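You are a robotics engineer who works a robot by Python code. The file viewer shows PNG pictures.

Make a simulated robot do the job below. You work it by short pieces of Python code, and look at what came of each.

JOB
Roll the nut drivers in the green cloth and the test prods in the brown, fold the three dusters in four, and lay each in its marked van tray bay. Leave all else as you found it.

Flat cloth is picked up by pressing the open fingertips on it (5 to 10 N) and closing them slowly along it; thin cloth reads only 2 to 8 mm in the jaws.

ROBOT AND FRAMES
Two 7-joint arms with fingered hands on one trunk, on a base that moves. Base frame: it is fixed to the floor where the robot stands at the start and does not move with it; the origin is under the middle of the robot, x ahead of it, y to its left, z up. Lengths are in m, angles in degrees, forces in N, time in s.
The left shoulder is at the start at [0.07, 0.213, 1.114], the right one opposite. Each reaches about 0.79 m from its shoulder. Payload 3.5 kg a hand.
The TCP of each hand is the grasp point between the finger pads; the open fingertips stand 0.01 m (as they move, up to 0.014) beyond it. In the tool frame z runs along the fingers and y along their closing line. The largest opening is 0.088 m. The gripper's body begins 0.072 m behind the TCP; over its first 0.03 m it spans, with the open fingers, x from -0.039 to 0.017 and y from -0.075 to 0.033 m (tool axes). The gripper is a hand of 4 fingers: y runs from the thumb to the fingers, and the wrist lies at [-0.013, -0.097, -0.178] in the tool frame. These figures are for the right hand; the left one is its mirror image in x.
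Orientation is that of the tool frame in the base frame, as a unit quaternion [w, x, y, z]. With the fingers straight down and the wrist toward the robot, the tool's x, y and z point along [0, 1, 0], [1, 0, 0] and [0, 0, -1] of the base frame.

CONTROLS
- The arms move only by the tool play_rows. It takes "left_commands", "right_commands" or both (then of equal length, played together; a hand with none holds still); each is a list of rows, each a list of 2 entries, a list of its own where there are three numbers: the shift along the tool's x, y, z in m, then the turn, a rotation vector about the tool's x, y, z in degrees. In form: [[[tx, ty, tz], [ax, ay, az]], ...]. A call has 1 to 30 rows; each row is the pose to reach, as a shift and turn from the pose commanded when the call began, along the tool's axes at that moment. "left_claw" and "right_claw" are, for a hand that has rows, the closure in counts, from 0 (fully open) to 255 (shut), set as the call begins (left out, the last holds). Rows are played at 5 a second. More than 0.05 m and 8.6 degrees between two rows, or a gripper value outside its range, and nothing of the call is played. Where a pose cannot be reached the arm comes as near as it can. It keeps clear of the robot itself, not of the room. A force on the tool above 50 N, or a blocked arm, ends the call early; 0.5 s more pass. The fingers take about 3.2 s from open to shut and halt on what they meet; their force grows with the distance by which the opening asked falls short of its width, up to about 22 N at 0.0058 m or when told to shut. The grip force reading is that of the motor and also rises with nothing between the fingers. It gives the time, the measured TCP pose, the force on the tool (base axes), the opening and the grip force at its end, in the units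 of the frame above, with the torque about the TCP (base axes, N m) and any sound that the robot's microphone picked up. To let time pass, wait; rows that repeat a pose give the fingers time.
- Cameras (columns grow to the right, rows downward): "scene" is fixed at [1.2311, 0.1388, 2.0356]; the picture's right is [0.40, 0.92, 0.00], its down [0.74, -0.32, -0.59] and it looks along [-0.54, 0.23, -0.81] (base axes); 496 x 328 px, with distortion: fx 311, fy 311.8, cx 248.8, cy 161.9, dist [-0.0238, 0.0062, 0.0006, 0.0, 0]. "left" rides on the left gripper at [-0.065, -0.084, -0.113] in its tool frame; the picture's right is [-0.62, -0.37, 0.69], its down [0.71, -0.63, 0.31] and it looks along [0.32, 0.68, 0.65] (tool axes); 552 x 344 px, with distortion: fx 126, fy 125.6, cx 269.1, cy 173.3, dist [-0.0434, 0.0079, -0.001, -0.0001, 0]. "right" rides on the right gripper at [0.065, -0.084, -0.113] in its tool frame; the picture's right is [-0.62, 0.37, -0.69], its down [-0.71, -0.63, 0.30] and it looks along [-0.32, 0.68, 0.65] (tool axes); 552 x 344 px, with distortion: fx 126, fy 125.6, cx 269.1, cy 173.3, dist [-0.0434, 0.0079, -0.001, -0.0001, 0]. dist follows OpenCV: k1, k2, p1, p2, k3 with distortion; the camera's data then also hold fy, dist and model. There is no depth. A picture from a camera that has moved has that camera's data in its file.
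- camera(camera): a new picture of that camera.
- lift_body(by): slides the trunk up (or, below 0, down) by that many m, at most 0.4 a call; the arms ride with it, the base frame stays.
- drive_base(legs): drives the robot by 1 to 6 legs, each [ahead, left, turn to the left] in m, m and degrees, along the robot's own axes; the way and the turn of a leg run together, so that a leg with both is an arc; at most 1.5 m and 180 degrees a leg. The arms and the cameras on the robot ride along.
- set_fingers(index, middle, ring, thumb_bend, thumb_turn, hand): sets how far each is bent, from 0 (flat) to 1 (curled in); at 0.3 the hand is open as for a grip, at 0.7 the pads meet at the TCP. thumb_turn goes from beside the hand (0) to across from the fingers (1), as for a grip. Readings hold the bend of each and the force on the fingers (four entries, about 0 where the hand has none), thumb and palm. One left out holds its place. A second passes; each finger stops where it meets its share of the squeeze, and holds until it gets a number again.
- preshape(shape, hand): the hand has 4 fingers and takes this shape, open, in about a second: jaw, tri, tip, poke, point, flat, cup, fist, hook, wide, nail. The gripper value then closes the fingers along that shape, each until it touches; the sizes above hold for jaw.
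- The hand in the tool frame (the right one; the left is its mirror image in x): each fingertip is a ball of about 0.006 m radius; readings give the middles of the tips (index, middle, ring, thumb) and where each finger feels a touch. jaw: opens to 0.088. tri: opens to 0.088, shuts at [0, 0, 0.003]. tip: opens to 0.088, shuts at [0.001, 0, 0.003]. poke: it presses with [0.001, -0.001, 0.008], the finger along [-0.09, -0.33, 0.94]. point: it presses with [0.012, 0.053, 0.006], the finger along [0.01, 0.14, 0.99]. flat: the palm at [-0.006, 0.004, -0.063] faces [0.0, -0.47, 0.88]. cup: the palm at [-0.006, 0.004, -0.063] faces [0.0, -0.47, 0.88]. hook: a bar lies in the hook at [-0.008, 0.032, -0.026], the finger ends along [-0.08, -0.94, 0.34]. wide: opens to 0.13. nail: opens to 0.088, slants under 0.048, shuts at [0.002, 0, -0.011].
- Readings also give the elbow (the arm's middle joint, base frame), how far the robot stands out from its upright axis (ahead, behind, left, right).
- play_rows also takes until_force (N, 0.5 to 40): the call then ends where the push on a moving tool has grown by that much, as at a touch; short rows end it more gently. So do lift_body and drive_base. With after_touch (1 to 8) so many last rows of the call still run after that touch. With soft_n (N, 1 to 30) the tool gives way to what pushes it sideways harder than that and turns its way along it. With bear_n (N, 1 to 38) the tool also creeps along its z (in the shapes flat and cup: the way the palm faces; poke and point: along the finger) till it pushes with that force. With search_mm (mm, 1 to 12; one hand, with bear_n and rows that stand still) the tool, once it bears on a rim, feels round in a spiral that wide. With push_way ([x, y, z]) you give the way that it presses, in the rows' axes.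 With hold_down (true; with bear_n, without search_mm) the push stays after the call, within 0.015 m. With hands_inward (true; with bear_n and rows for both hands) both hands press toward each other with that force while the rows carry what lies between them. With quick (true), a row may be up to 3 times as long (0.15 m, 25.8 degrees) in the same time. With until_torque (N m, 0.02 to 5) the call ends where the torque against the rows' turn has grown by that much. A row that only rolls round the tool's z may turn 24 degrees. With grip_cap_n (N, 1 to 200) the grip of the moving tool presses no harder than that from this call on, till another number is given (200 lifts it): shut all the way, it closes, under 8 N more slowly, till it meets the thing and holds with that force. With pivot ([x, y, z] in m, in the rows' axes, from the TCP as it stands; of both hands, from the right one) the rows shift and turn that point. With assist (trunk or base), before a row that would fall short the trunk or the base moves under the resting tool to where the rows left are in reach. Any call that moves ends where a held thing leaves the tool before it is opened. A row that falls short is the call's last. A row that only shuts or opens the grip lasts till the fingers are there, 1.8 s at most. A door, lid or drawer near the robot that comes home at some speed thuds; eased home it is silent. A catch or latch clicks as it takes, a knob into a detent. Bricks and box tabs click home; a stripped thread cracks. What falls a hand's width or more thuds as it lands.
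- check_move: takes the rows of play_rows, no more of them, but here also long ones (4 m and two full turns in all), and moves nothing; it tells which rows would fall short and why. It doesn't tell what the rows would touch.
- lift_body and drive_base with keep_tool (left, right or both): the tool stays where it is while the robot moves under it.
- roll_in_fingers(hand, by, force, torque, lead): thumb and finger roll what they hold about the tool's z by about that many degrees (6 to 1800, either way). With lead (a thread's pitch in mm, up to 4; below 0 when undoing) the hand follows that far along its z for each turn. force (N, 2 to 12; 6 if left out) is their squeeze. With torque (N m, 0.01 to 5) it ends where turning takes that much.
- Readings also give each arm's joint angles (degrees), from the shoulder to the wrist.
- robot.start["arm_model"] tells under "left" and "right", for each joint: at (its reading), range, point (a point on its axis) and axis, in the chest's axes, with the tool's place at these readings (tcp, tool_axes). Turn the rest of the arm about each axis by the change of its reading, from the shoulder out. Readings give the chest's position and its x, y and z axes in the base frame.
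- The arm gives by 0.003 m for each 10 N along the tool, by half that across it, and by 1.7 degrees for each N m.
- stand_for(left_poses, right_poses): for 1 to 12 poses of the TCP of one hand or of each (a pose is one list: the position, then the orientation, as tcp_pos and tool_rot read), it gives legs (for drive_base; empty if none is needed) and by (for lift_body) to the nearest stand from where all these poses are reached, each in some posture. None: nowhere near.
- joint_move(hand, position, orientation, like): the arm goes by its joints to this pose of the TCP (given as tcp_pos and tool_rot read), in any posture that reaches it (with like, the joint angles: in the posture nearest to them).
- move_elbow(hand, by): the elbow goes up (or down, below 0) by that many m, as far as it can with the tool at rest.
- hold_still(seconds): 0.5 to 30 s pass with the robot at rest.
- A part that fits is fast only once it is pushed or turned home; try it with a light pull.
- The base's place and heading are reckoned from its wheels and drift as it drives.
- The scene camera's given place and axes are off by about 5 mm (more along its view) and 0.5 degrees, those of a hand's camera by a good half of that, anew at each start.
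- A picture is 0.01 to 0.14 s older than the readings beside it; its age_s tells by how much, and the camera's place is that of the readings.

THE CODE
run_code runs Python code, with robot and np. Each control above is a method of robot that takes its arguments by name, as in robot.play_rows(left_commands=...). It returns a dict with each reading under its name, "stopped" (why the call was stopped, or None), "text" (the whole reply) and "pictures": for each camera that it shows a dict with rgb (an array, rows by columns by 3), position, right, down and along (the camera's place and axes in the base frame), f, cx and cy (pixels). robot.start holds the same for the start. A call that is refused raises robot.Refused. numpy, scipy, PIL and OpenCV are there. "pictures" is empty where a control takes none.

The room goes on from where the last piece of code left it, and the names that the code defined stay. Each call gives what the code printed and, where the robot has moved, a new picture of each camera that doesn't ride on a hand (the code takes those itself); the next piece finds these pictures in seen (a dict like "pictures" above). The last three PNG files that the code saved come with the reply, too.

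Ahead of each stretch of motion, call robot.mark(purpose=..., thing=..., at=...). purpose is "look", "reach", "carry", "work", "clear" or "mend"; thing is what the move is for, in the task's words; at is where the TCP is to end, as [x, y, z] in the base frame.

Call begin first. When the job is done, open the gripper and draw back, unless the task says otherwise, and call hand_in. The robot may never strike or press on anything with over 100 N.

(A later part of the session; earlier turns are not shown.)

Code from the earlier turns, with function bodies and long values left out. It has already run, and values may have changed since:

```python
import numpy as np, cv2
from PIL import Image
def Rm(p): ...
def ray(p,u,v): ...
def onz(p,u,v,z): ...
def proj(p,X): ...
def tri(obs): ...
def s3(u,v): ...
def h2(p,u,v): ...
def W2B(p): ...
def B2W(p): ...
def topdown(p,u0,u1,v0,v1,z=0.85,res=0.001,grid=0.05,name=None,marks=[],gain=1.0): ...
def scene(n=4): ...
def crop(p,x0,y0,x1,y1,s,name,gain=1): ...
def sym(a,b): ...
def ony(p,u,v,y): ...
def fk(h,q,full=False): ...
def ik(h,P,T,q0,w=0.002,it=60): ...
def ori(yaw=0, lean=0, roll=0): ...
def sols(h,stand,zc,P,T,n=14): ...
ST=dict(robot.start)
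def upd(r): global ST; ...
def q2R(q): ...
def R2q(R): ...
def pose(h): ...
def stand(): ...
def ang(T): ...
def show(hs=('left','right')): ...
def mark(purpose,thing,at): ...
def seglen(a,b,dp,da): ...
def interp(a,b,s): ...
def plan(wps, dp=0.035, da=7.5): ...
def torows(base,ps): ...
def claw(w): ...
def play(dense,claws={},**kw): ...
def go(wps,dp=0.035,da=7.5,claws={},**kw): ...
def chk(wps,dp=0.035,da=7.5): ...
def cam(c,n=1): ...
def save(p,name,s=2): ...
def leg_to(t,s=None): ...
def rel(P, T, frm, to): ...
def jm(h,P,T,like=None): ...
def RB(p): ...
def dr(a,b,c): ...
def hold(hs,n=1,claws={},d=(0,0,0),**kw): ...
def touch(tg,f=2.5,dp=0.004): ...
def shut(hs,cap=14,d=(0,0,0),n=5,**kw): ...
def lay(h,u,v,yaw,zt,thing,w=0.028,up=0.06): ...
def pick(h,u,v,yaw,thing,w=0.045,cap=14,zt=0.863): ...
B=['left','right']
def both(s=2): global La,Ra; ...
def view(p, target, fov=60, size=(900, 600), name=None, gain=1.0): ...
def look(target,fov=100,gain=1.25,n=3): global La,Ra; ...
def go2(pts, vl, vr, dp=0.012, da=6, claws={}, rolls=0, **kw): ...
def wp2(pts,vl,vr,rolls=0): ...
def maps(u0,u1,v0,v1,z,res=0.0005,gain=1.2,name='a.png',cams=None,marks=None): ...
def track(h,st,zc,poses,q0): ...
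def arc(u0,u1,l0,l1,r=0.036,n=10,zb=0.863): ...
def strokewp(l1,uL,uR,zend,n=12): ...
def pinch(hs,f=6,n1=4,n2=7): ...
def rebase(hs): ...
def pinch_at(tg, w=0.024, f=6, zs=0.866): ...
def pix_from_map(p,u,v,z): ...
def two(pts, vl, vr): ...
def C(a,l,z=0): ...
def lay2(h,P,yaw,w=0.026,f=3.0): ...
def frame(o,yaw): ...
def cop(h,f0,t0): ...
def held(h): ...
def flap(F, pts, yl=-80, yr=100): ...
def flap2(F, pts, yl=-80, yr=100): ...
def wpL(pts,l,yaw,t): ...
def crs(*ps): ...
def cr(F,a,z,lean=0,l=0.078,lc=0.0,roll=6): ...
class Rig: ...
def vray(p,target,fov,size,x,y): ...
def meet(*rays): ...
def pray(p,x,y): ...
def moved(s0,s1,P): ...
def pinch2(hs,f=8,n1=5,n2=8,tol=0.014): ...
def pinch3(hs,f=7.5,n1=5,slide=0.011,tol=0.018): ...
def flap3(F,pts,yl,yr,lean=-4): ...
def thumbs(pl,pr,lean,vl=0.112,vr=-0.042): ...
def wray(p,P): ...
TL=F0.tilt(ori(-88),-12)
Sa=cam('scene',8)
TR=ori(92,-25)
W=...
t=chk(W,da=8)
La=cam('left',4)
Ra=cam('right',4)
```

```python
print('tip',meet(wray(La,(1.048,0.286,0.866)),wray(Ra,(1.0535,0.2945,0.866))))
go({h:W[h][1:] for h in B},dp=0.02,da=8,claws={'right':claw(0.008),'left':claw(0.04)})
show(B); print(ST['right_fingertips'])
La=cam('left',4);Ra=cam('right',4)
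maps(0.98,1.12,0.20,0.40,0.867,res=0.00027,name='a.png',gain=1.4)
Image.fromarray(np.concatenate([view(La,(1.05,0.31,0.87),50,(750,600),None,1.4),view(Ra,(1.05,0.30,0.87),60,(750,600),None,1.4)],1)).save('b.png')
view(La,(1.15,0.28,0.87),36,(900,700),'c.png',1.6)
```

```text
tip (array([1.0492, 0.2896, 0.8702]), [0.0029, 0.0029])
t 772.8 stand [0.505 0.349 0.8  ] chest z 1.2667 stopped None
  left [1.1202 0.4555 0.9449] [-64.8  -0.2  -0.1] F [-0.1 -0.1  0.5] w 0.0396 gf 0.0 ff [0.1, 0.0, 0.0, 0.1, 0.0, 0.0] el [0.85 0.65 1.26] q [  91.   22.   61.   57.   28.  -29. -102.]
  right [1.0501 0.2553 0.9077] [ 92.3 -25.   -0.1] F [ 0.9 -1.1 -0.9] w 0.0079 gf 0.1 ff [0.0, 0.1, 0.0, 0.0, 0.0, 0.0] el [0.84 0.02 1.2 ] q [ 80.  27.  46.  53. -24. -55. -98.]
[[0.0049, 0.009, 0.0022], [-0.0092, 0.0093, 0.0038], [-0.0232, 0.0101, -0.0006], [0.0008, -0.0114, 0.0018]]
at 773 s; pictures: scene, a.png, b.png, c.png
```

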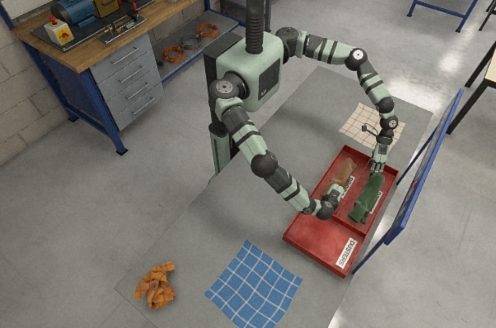

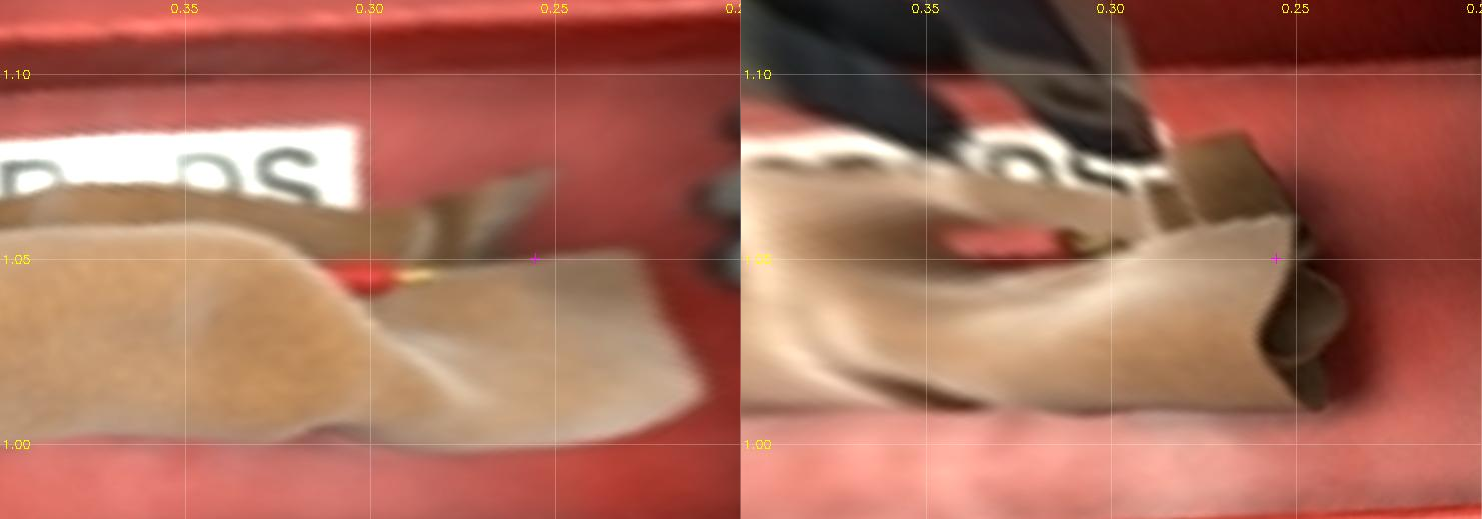

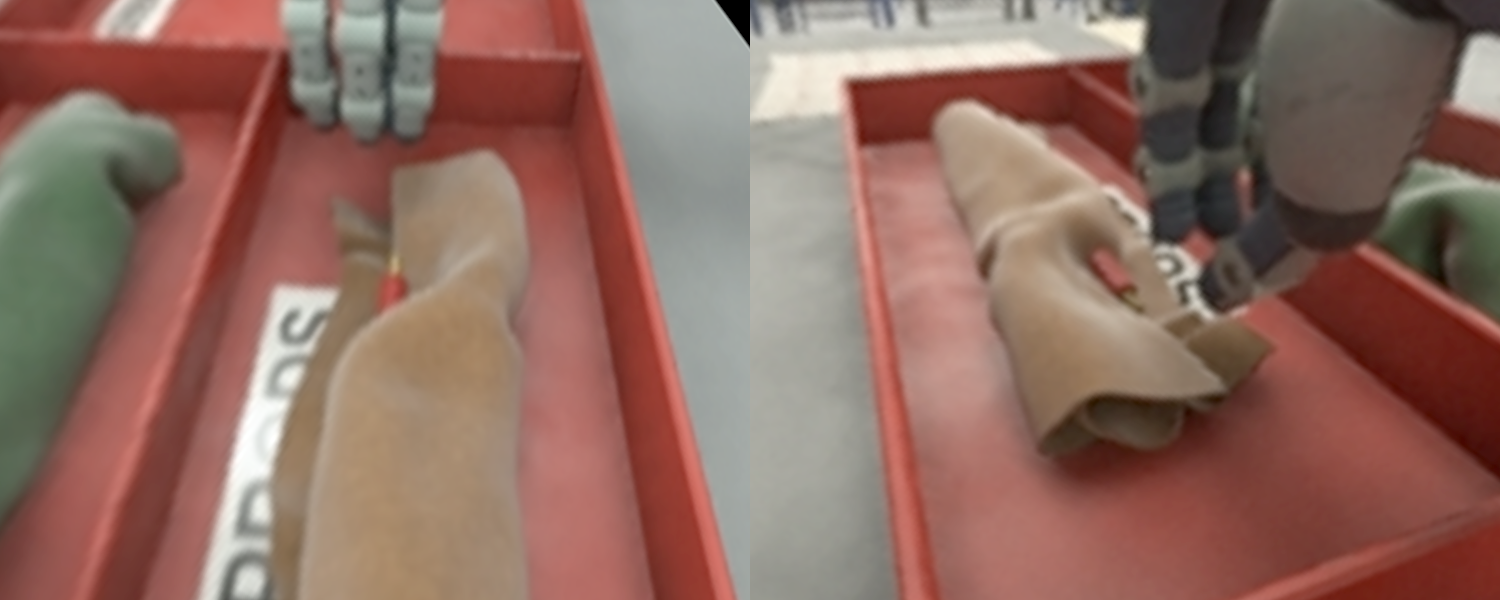

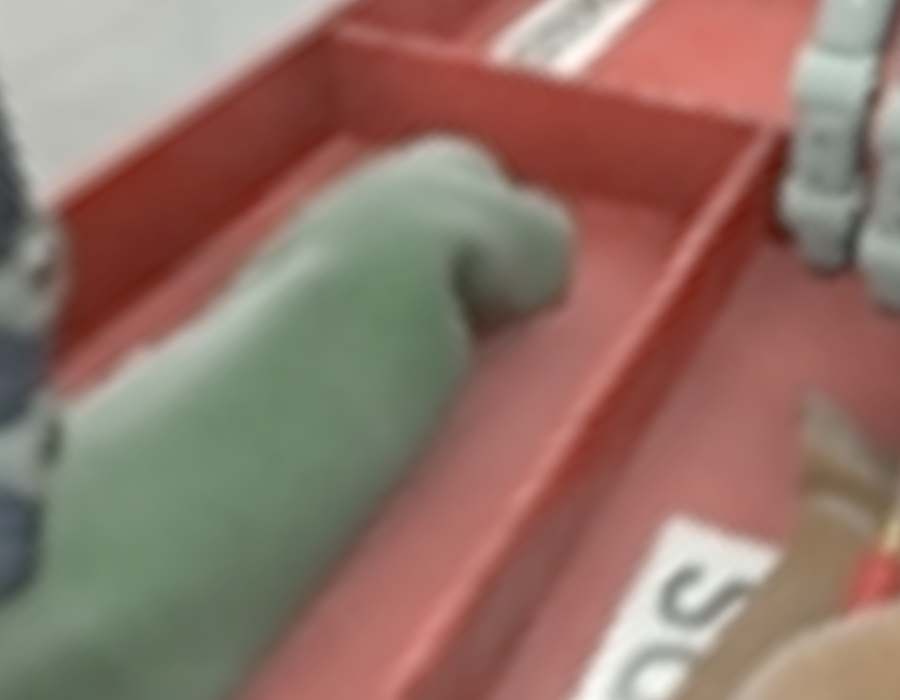

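```python
TR=ori(91,-17)
go({'right':[((1.052,0.263,0.888),TR),((1.052,0.264,0.8712),TR)]},dp=0.009,da=5,until_force=3)
show(['right'])
La=cam('left',2);Ra=cam('right',2)
Image.fromarray(np.concatenate([view(La,(1.05,0.31,0.87),50,(750,600),None,1.4),view(Ra,(1.05,0.30,0.87),70,(750,600),None,1.4)],1)).save('c.png')
go({'right':[((1.0515,0.305,pose('right')[0][2]),TR)]},dp=0.005,until_force=3)
show(['right'])
La=cam('left',3);Ra=cam('right',3)
maps(0.98,1.12,0.20,0.55,0.870,res=0.00047,name='a.png',gain=1.4)
Image.fromarray(np.concatenate([view(La,(1.04,0.37,0.87),75,(750,600),None,1.4),view(Ra,(1.05,0.33,0.87),70,(750,600),None,1.4)],1)).save('b.png')
```

```text
t 774.8 stand [0.505 0.349 0.8  ] chest z 1.2666 stopped None
  right [1.0521 0.2646 0.8716] [ 90.8 -17.3   0.1] F [ 0.1 -1.1 -0.1] w 0.0079 gf 0.0 ff [0.0, 0.1, 0.0, 0.0, 0.0, 0.1] el [0.85 0.05 1.2 ] q [ 80.  22.  40.  52. -20. -48. -98.]
t 777.8 stand [0.505 0.349 0.8  ] chest z 1.2666 stopped None
  right [1.0513 0.3039 0.8712] [ 90.9 -16.8  -0.2] F [ 0.6 -0.9  0.9] w 0.0059 gf 0.1 ff [0.1, 0.0, 0.0, 0.0, 0.1, 0.0] el [0.85 0.07 1.2 ] q [ 81.  17.  40.  53. -19. -44. -97.]
at 778 s; pictures: scene, c.png, a.png, b.png
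```

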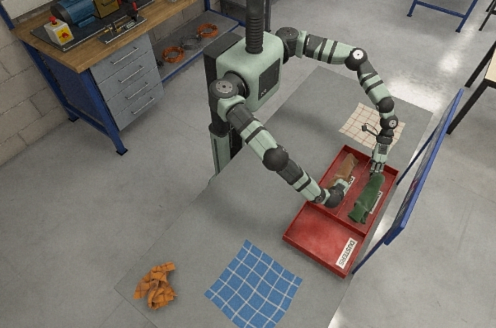

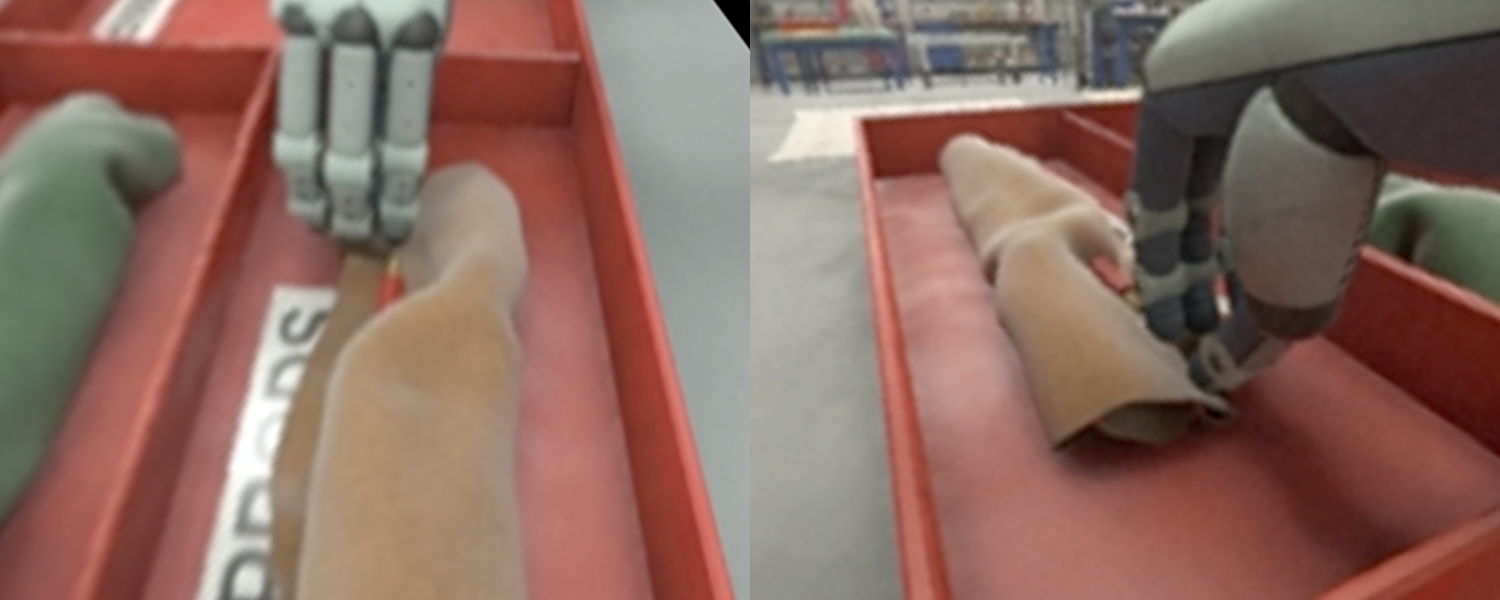

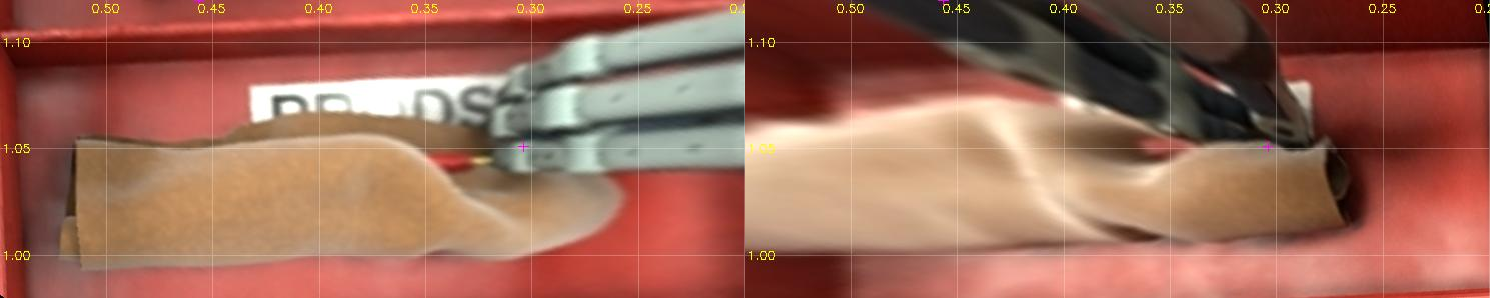

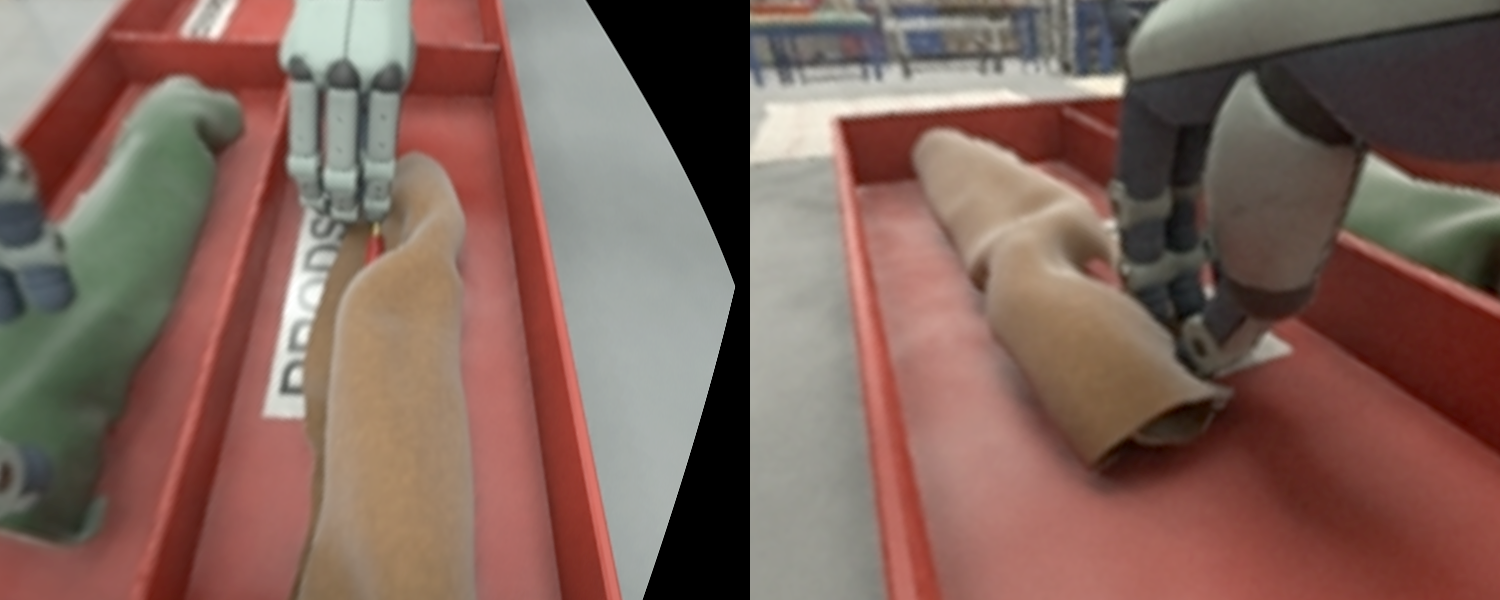

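```python
P,T=pose('right')
th=P+T@np.array(ST['right_fingertips'][3]); print('thumb',th.round(4),'index',(P+T@np.array(ST['right_fingertips'][0])).round(4))
th[2]-=0.0013
def step_open(w):
    lean=-np.degrees(np.arcsin(0.0048/(w+0.013)))
    T=ori(90,lean); P=th-T@np.array([0.0005,-(w/2+0.0068),0.0025])
    play({'right':[interp(pose('right'),(P,T),0.5),(P,T)]},{'right':claw(w)})
    P,T=pose('right')
    print(w,'thumb',(P+T@np.array(ST['right_fingertips'][3])).round(4),'index',(P+T@np.array(ST['right_fingertips'][0])).round(4),'F',B2W(ST['right_ft_force']).round(1),ST['stopped'])
for w in (0.016,0.026,0.036): step_open(w)
La=cam('left',3);Ra=cam('right',3)
maps(0.98,1.12,0.20,0.55,0.870,res=0.00047,name='a.png',gain=1.4)
Image.fromarray(np.concatenate([view(La,(1.04,0.39,0.87),80,(750,600),None,1.4),view(Ra,(1.05,0.34,0.87),70,(750,600),None,1.4)],1)).save('b.png')
```

```text
thumb [1.0514 0.2966 0.8658] index [1.0461 0.314  0.8714]
0.016 thumb [1.0521 0.2952 0.8651] index [1.0464 0.3244 0.8681] F [ 0.4 -0.8  2. ] None
0.026 thumb [1.0521 0.2981 0.8656] index [1.0467 0.336  0.8676] F [ 0.4 -0.3  1.8] None
0.036 thumb [1.0518 0.2969 0.8641] index [1.0462 0.3437 0.8687] F [ 0.6 -0.9  2.7] None
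at 781 s; pictures: scene, a.png, b.png
```

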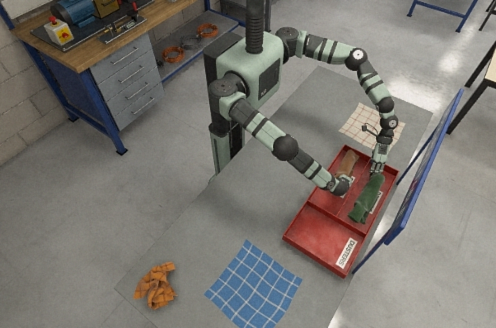

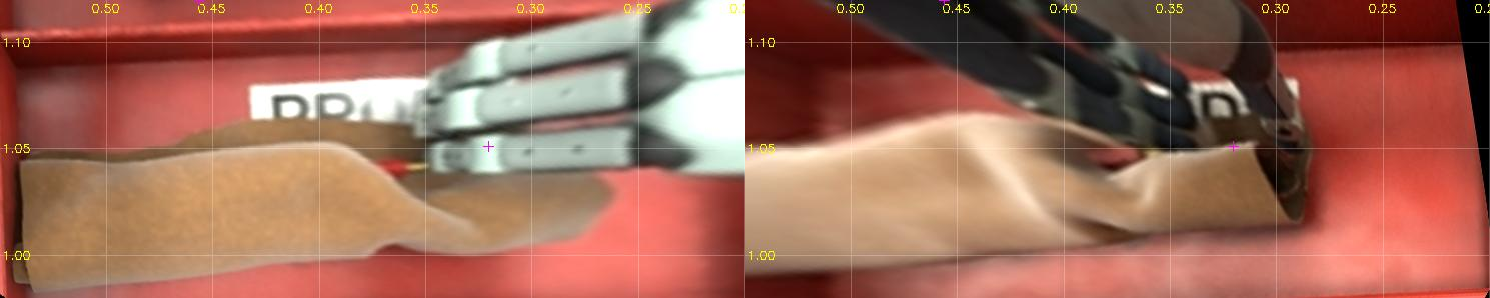

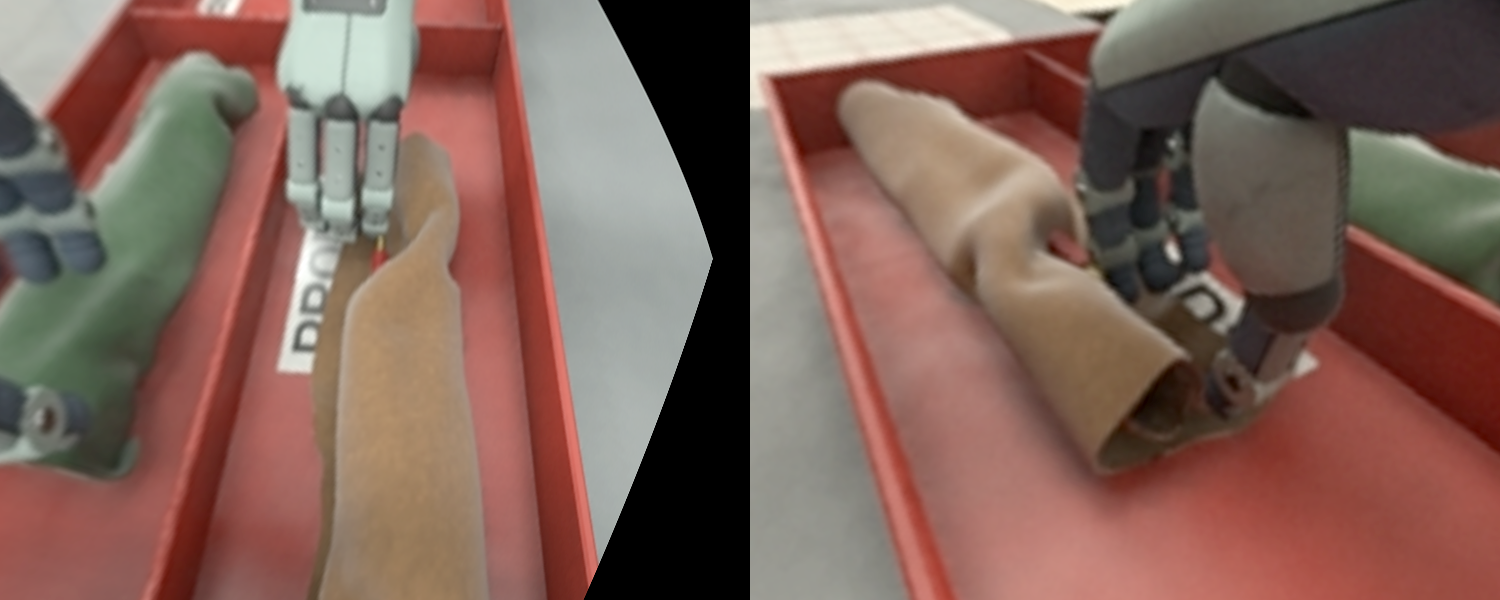

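```python
for w in (0.048,0.060): step_open(w)
La=cam('left',3);Ra=cam('right',3)
maps(0.96,1.12,0.23,0.58,0.870,res=0.00047,name='a.png',gain=1.4)
Image.fromarray(np.concatenate([view(La,(1.04,0.41,0.87),85,(750,600),None,1.4),view(Ra,(1.04,0.37,0.87),70,(750,600),None,1.4)],1)).save('b.png')
```

```text
0.048 thumb [1.0515 0.2938 0.8656] index [1.0469 0.3594 0.8681] F [ 0.7 -0.9  0.5] None
0.06 thumb [1.0525 0.2975 0.8643] index [1.0459 0.3711 0.8681] F [ 0.4 -1.1 -0.2] None
at 783 s; pictures: scene, a.png, b.png
```

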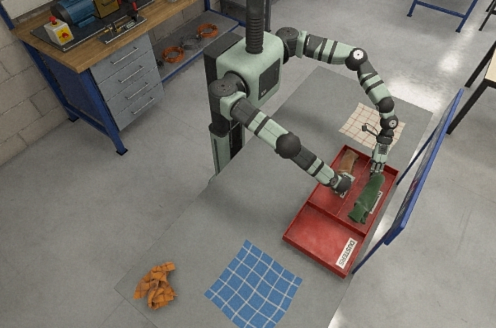

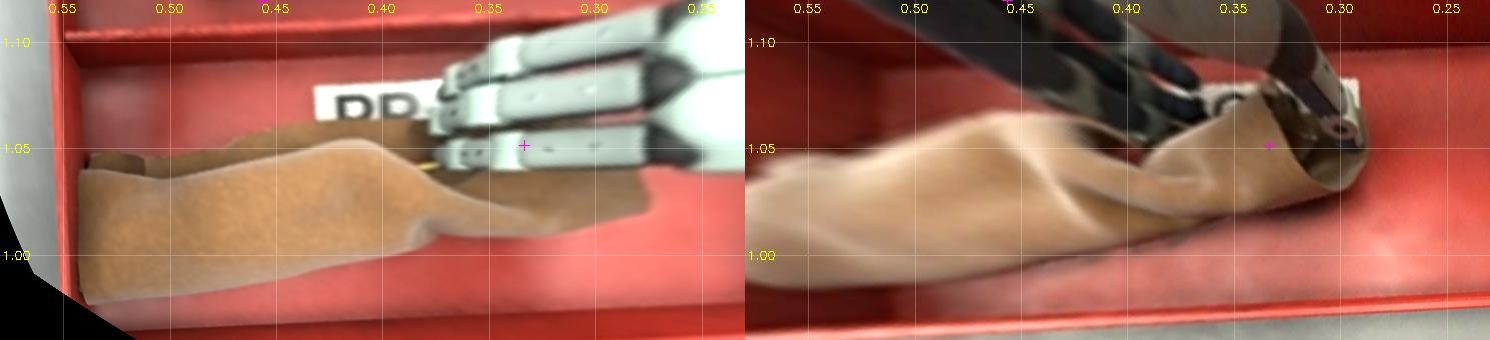

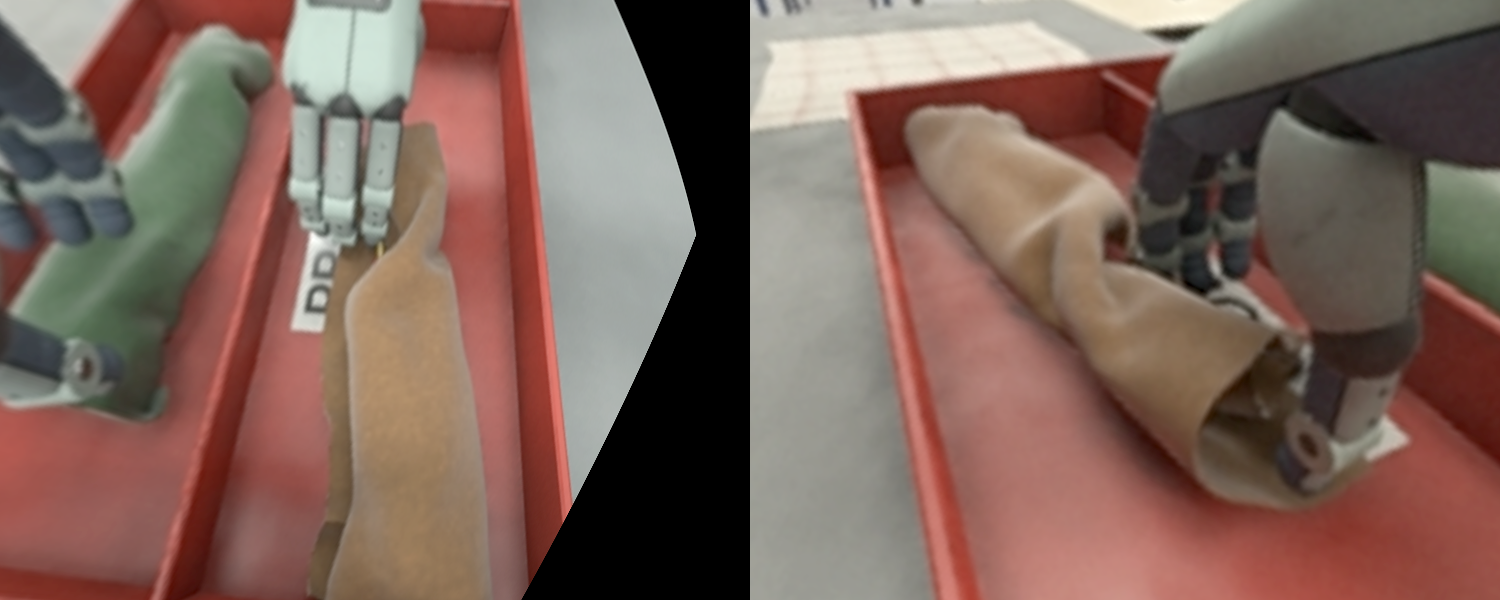

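```python
P,T=pose('right')
mark('look','green roll',(1.19,0.21,0.935))
W={'right':[(P+[0.004,-0.012,0.004],T),(P+[0.006,-0.02,0.06],T),((1.12,0.25,0.95),ori(45,-15)),((1.195,0.212,0.937),ori(0,-35))]}
print(chk(W,da=8)[:200])
go({'right':W['right'][:2]},dp=0.012)
go({'right':W['right'][2:]},dp=0.03,da=8)
show(B)
Ra=cam('right',8);La=cam('left',3)
view(Ra,(1.15,0.28,0.872),45,(900,700),'c.png',1.7)
view(Ra,(1.16,0.35,0.872),100,(1200,600),'b.png',1.5)
maps(0.96,1.12,0.23,0.58,0.870,res=0.00047,name='a.png',gain=1.4)
```

```text
every row is in reach
right fingertips at the last pose, as now bent (base frame): [[0.936, 0.822, 0.954], [0.943, 0.81, 0.955], [0.949, 0.796, 0.958], [0.887, 0.787, 0.914]]
t 787.8 stand [0.505 0.349 0.8  ] chest z 1.2647 stopped None
  left [1.1201 0.4564 0.9448] [-64.8  -0.2  -0.1] F [-0.3  0.1  0.2] w 0.0396 gf 0.2 ff [0.0, 0.0, 0.1, 0.0, 0.0, 0.0] el [0.85 0.65 1.26] q [  92.   22.   61.   58.   28.  -29. -102.]
  right [1.1952 0.2122 0.9374] [ -0.2 -34.8  -0. ] F [-0.4 -0.3 -0.1] w 0.0607 gf 0.0 ff [0.0, 0.0, 0.1, 0.0, 0.1, 0.0] el [0.85 0.04 1.22] q [ 84.  24.  51.  76.  -8.  50. -60.]
at 788 s; pictures: scene, c.png, b.png, a.png
```

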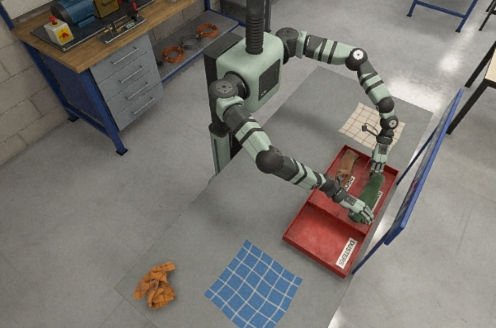

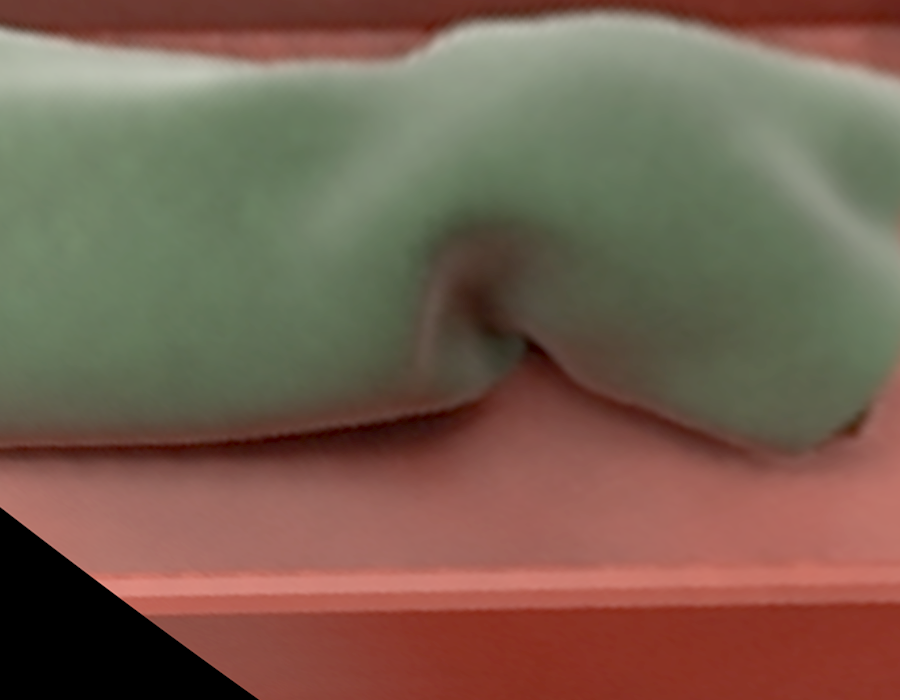

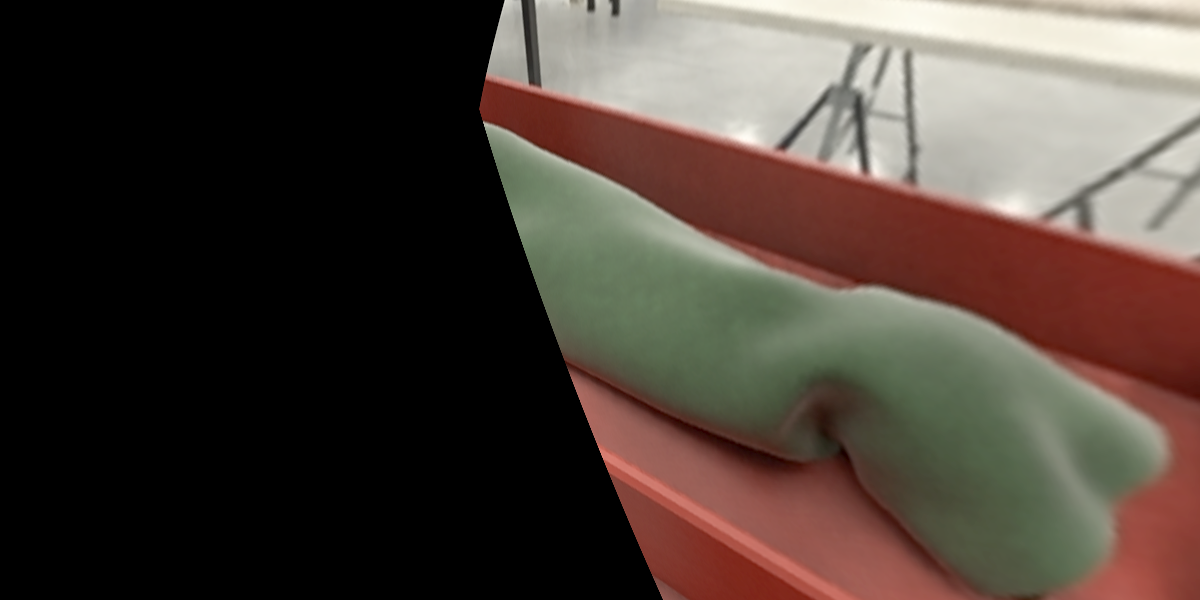

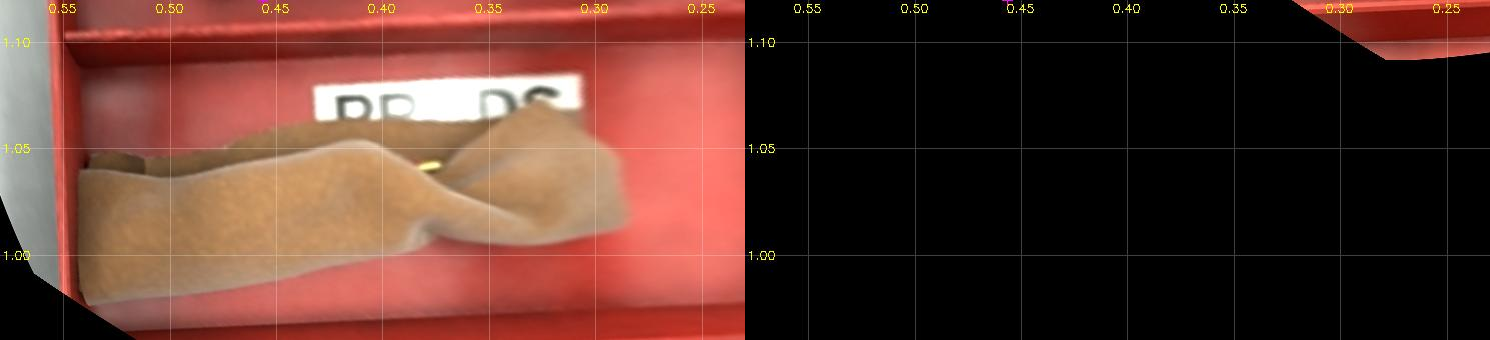

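```python
import inspect
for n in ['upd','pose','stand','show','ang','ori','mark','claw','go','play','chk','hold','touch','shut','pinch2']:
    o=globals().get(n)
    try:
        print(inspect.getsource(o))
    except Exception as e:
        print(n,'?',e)
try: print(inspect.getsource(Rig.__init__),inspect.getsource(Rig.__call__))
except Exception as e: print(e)
La=cam('left',4);Ra=cam('right',4);Sa=cam('scene',4)
maps(0.93,1.27,0.15,0.60,0.875,res=0.0006,name='a.png')
topdown(Sa,0.5,1.3,-0.6,1.05,z=0.853,res=0.0014,name='b.png')
view(La,(1.03,0.41,0.87),fov=90,size=(1000,700),name='c.png',gain=1.3)
```

```text
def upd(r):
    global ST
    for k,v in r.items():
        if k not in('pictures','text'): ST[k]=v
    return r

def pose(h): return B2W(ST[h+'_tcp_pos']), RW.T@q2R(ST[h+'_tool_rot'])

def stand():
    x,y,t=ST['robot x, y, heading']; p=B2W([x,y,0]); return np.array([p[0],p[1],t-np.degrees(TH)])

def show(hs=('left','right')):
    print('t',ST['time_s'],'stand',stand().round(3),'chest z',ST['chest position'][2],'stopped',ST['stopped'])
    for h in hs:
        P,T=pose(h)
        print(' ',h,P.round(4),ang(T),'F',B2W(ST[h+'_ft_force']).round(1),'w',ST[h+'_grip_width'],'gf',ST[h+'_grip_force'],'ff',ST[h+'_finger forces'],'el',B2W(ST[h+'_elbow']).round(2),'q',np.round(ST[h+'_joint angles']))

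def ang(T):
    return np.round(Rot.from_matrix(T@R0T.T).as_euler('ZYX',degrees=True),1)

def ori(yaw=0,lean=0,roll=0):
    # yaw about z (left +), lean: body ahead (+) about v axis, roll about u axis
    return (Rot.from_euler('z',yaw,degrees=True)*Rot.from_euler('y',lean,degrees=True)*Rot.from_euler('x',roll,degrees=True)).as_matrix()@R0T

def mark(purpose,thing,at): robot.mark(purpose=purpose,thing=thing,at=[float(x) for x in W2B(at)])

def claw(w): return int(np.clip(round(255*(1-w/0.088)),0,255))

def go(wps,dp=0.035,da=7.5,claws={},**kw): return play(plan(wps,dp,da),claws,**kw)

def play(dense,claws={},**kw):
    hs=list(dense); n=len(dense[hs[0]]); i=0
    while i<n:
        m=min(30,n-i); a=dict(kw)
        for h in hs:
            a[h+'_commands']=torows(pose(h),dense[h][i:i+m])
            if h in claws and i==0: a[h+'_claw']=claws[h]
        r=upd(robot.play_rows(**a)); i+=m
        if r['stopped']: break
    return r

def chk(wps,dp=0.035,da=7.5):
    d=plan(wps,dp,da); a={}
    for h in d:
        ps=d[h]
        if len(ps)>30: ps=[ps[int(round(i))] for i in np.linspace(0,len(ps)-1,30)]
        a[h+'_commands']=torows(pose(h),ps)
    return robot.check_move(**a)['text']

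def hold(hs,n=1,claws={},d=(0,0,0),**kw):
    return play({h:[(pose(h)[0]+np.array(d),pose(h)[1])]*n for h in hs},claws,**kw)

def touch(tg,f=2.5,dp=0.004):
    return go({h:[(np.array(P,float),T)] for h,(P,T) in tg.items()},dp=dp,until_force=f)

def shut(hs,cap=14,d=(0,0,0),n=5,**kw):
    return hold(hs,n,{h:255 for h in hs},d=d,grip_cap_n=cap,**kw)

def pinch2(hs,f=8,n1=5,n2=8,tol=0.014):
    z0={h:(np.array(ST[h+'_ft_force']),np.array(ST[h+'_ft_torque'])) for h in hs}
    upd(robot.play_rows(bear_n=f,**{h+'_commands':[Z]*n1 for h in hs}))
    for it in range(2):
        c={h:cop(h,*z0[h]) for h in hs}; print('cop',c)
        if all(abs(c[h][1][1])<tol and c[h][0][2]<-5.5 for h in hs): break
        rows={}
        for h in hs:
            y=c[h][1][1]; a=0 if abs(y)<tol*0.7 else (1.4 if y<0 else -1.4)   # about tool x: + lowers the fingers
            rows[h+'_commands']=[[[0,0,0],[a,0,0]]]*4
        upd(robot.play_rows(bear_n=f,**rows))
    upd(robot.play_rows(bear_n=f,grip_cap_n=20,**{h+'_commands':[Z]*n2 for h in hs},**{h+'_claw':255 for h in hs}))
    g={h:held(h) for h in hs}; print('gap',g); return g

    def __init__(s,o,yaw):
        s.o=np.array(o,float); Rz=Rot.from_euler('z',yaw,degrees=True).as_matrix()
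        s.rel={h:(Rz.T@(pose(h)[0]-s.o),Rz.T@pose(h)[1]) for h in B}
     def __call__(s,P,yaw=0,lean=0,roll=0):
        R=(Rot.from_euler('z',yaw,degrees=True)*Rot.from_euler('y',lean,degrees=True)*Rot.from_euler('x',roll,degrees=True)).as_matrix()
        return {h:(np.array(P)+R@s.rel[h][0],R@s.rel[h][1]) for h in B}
at 788 s; pictures: a.png, b.png, c.png
```

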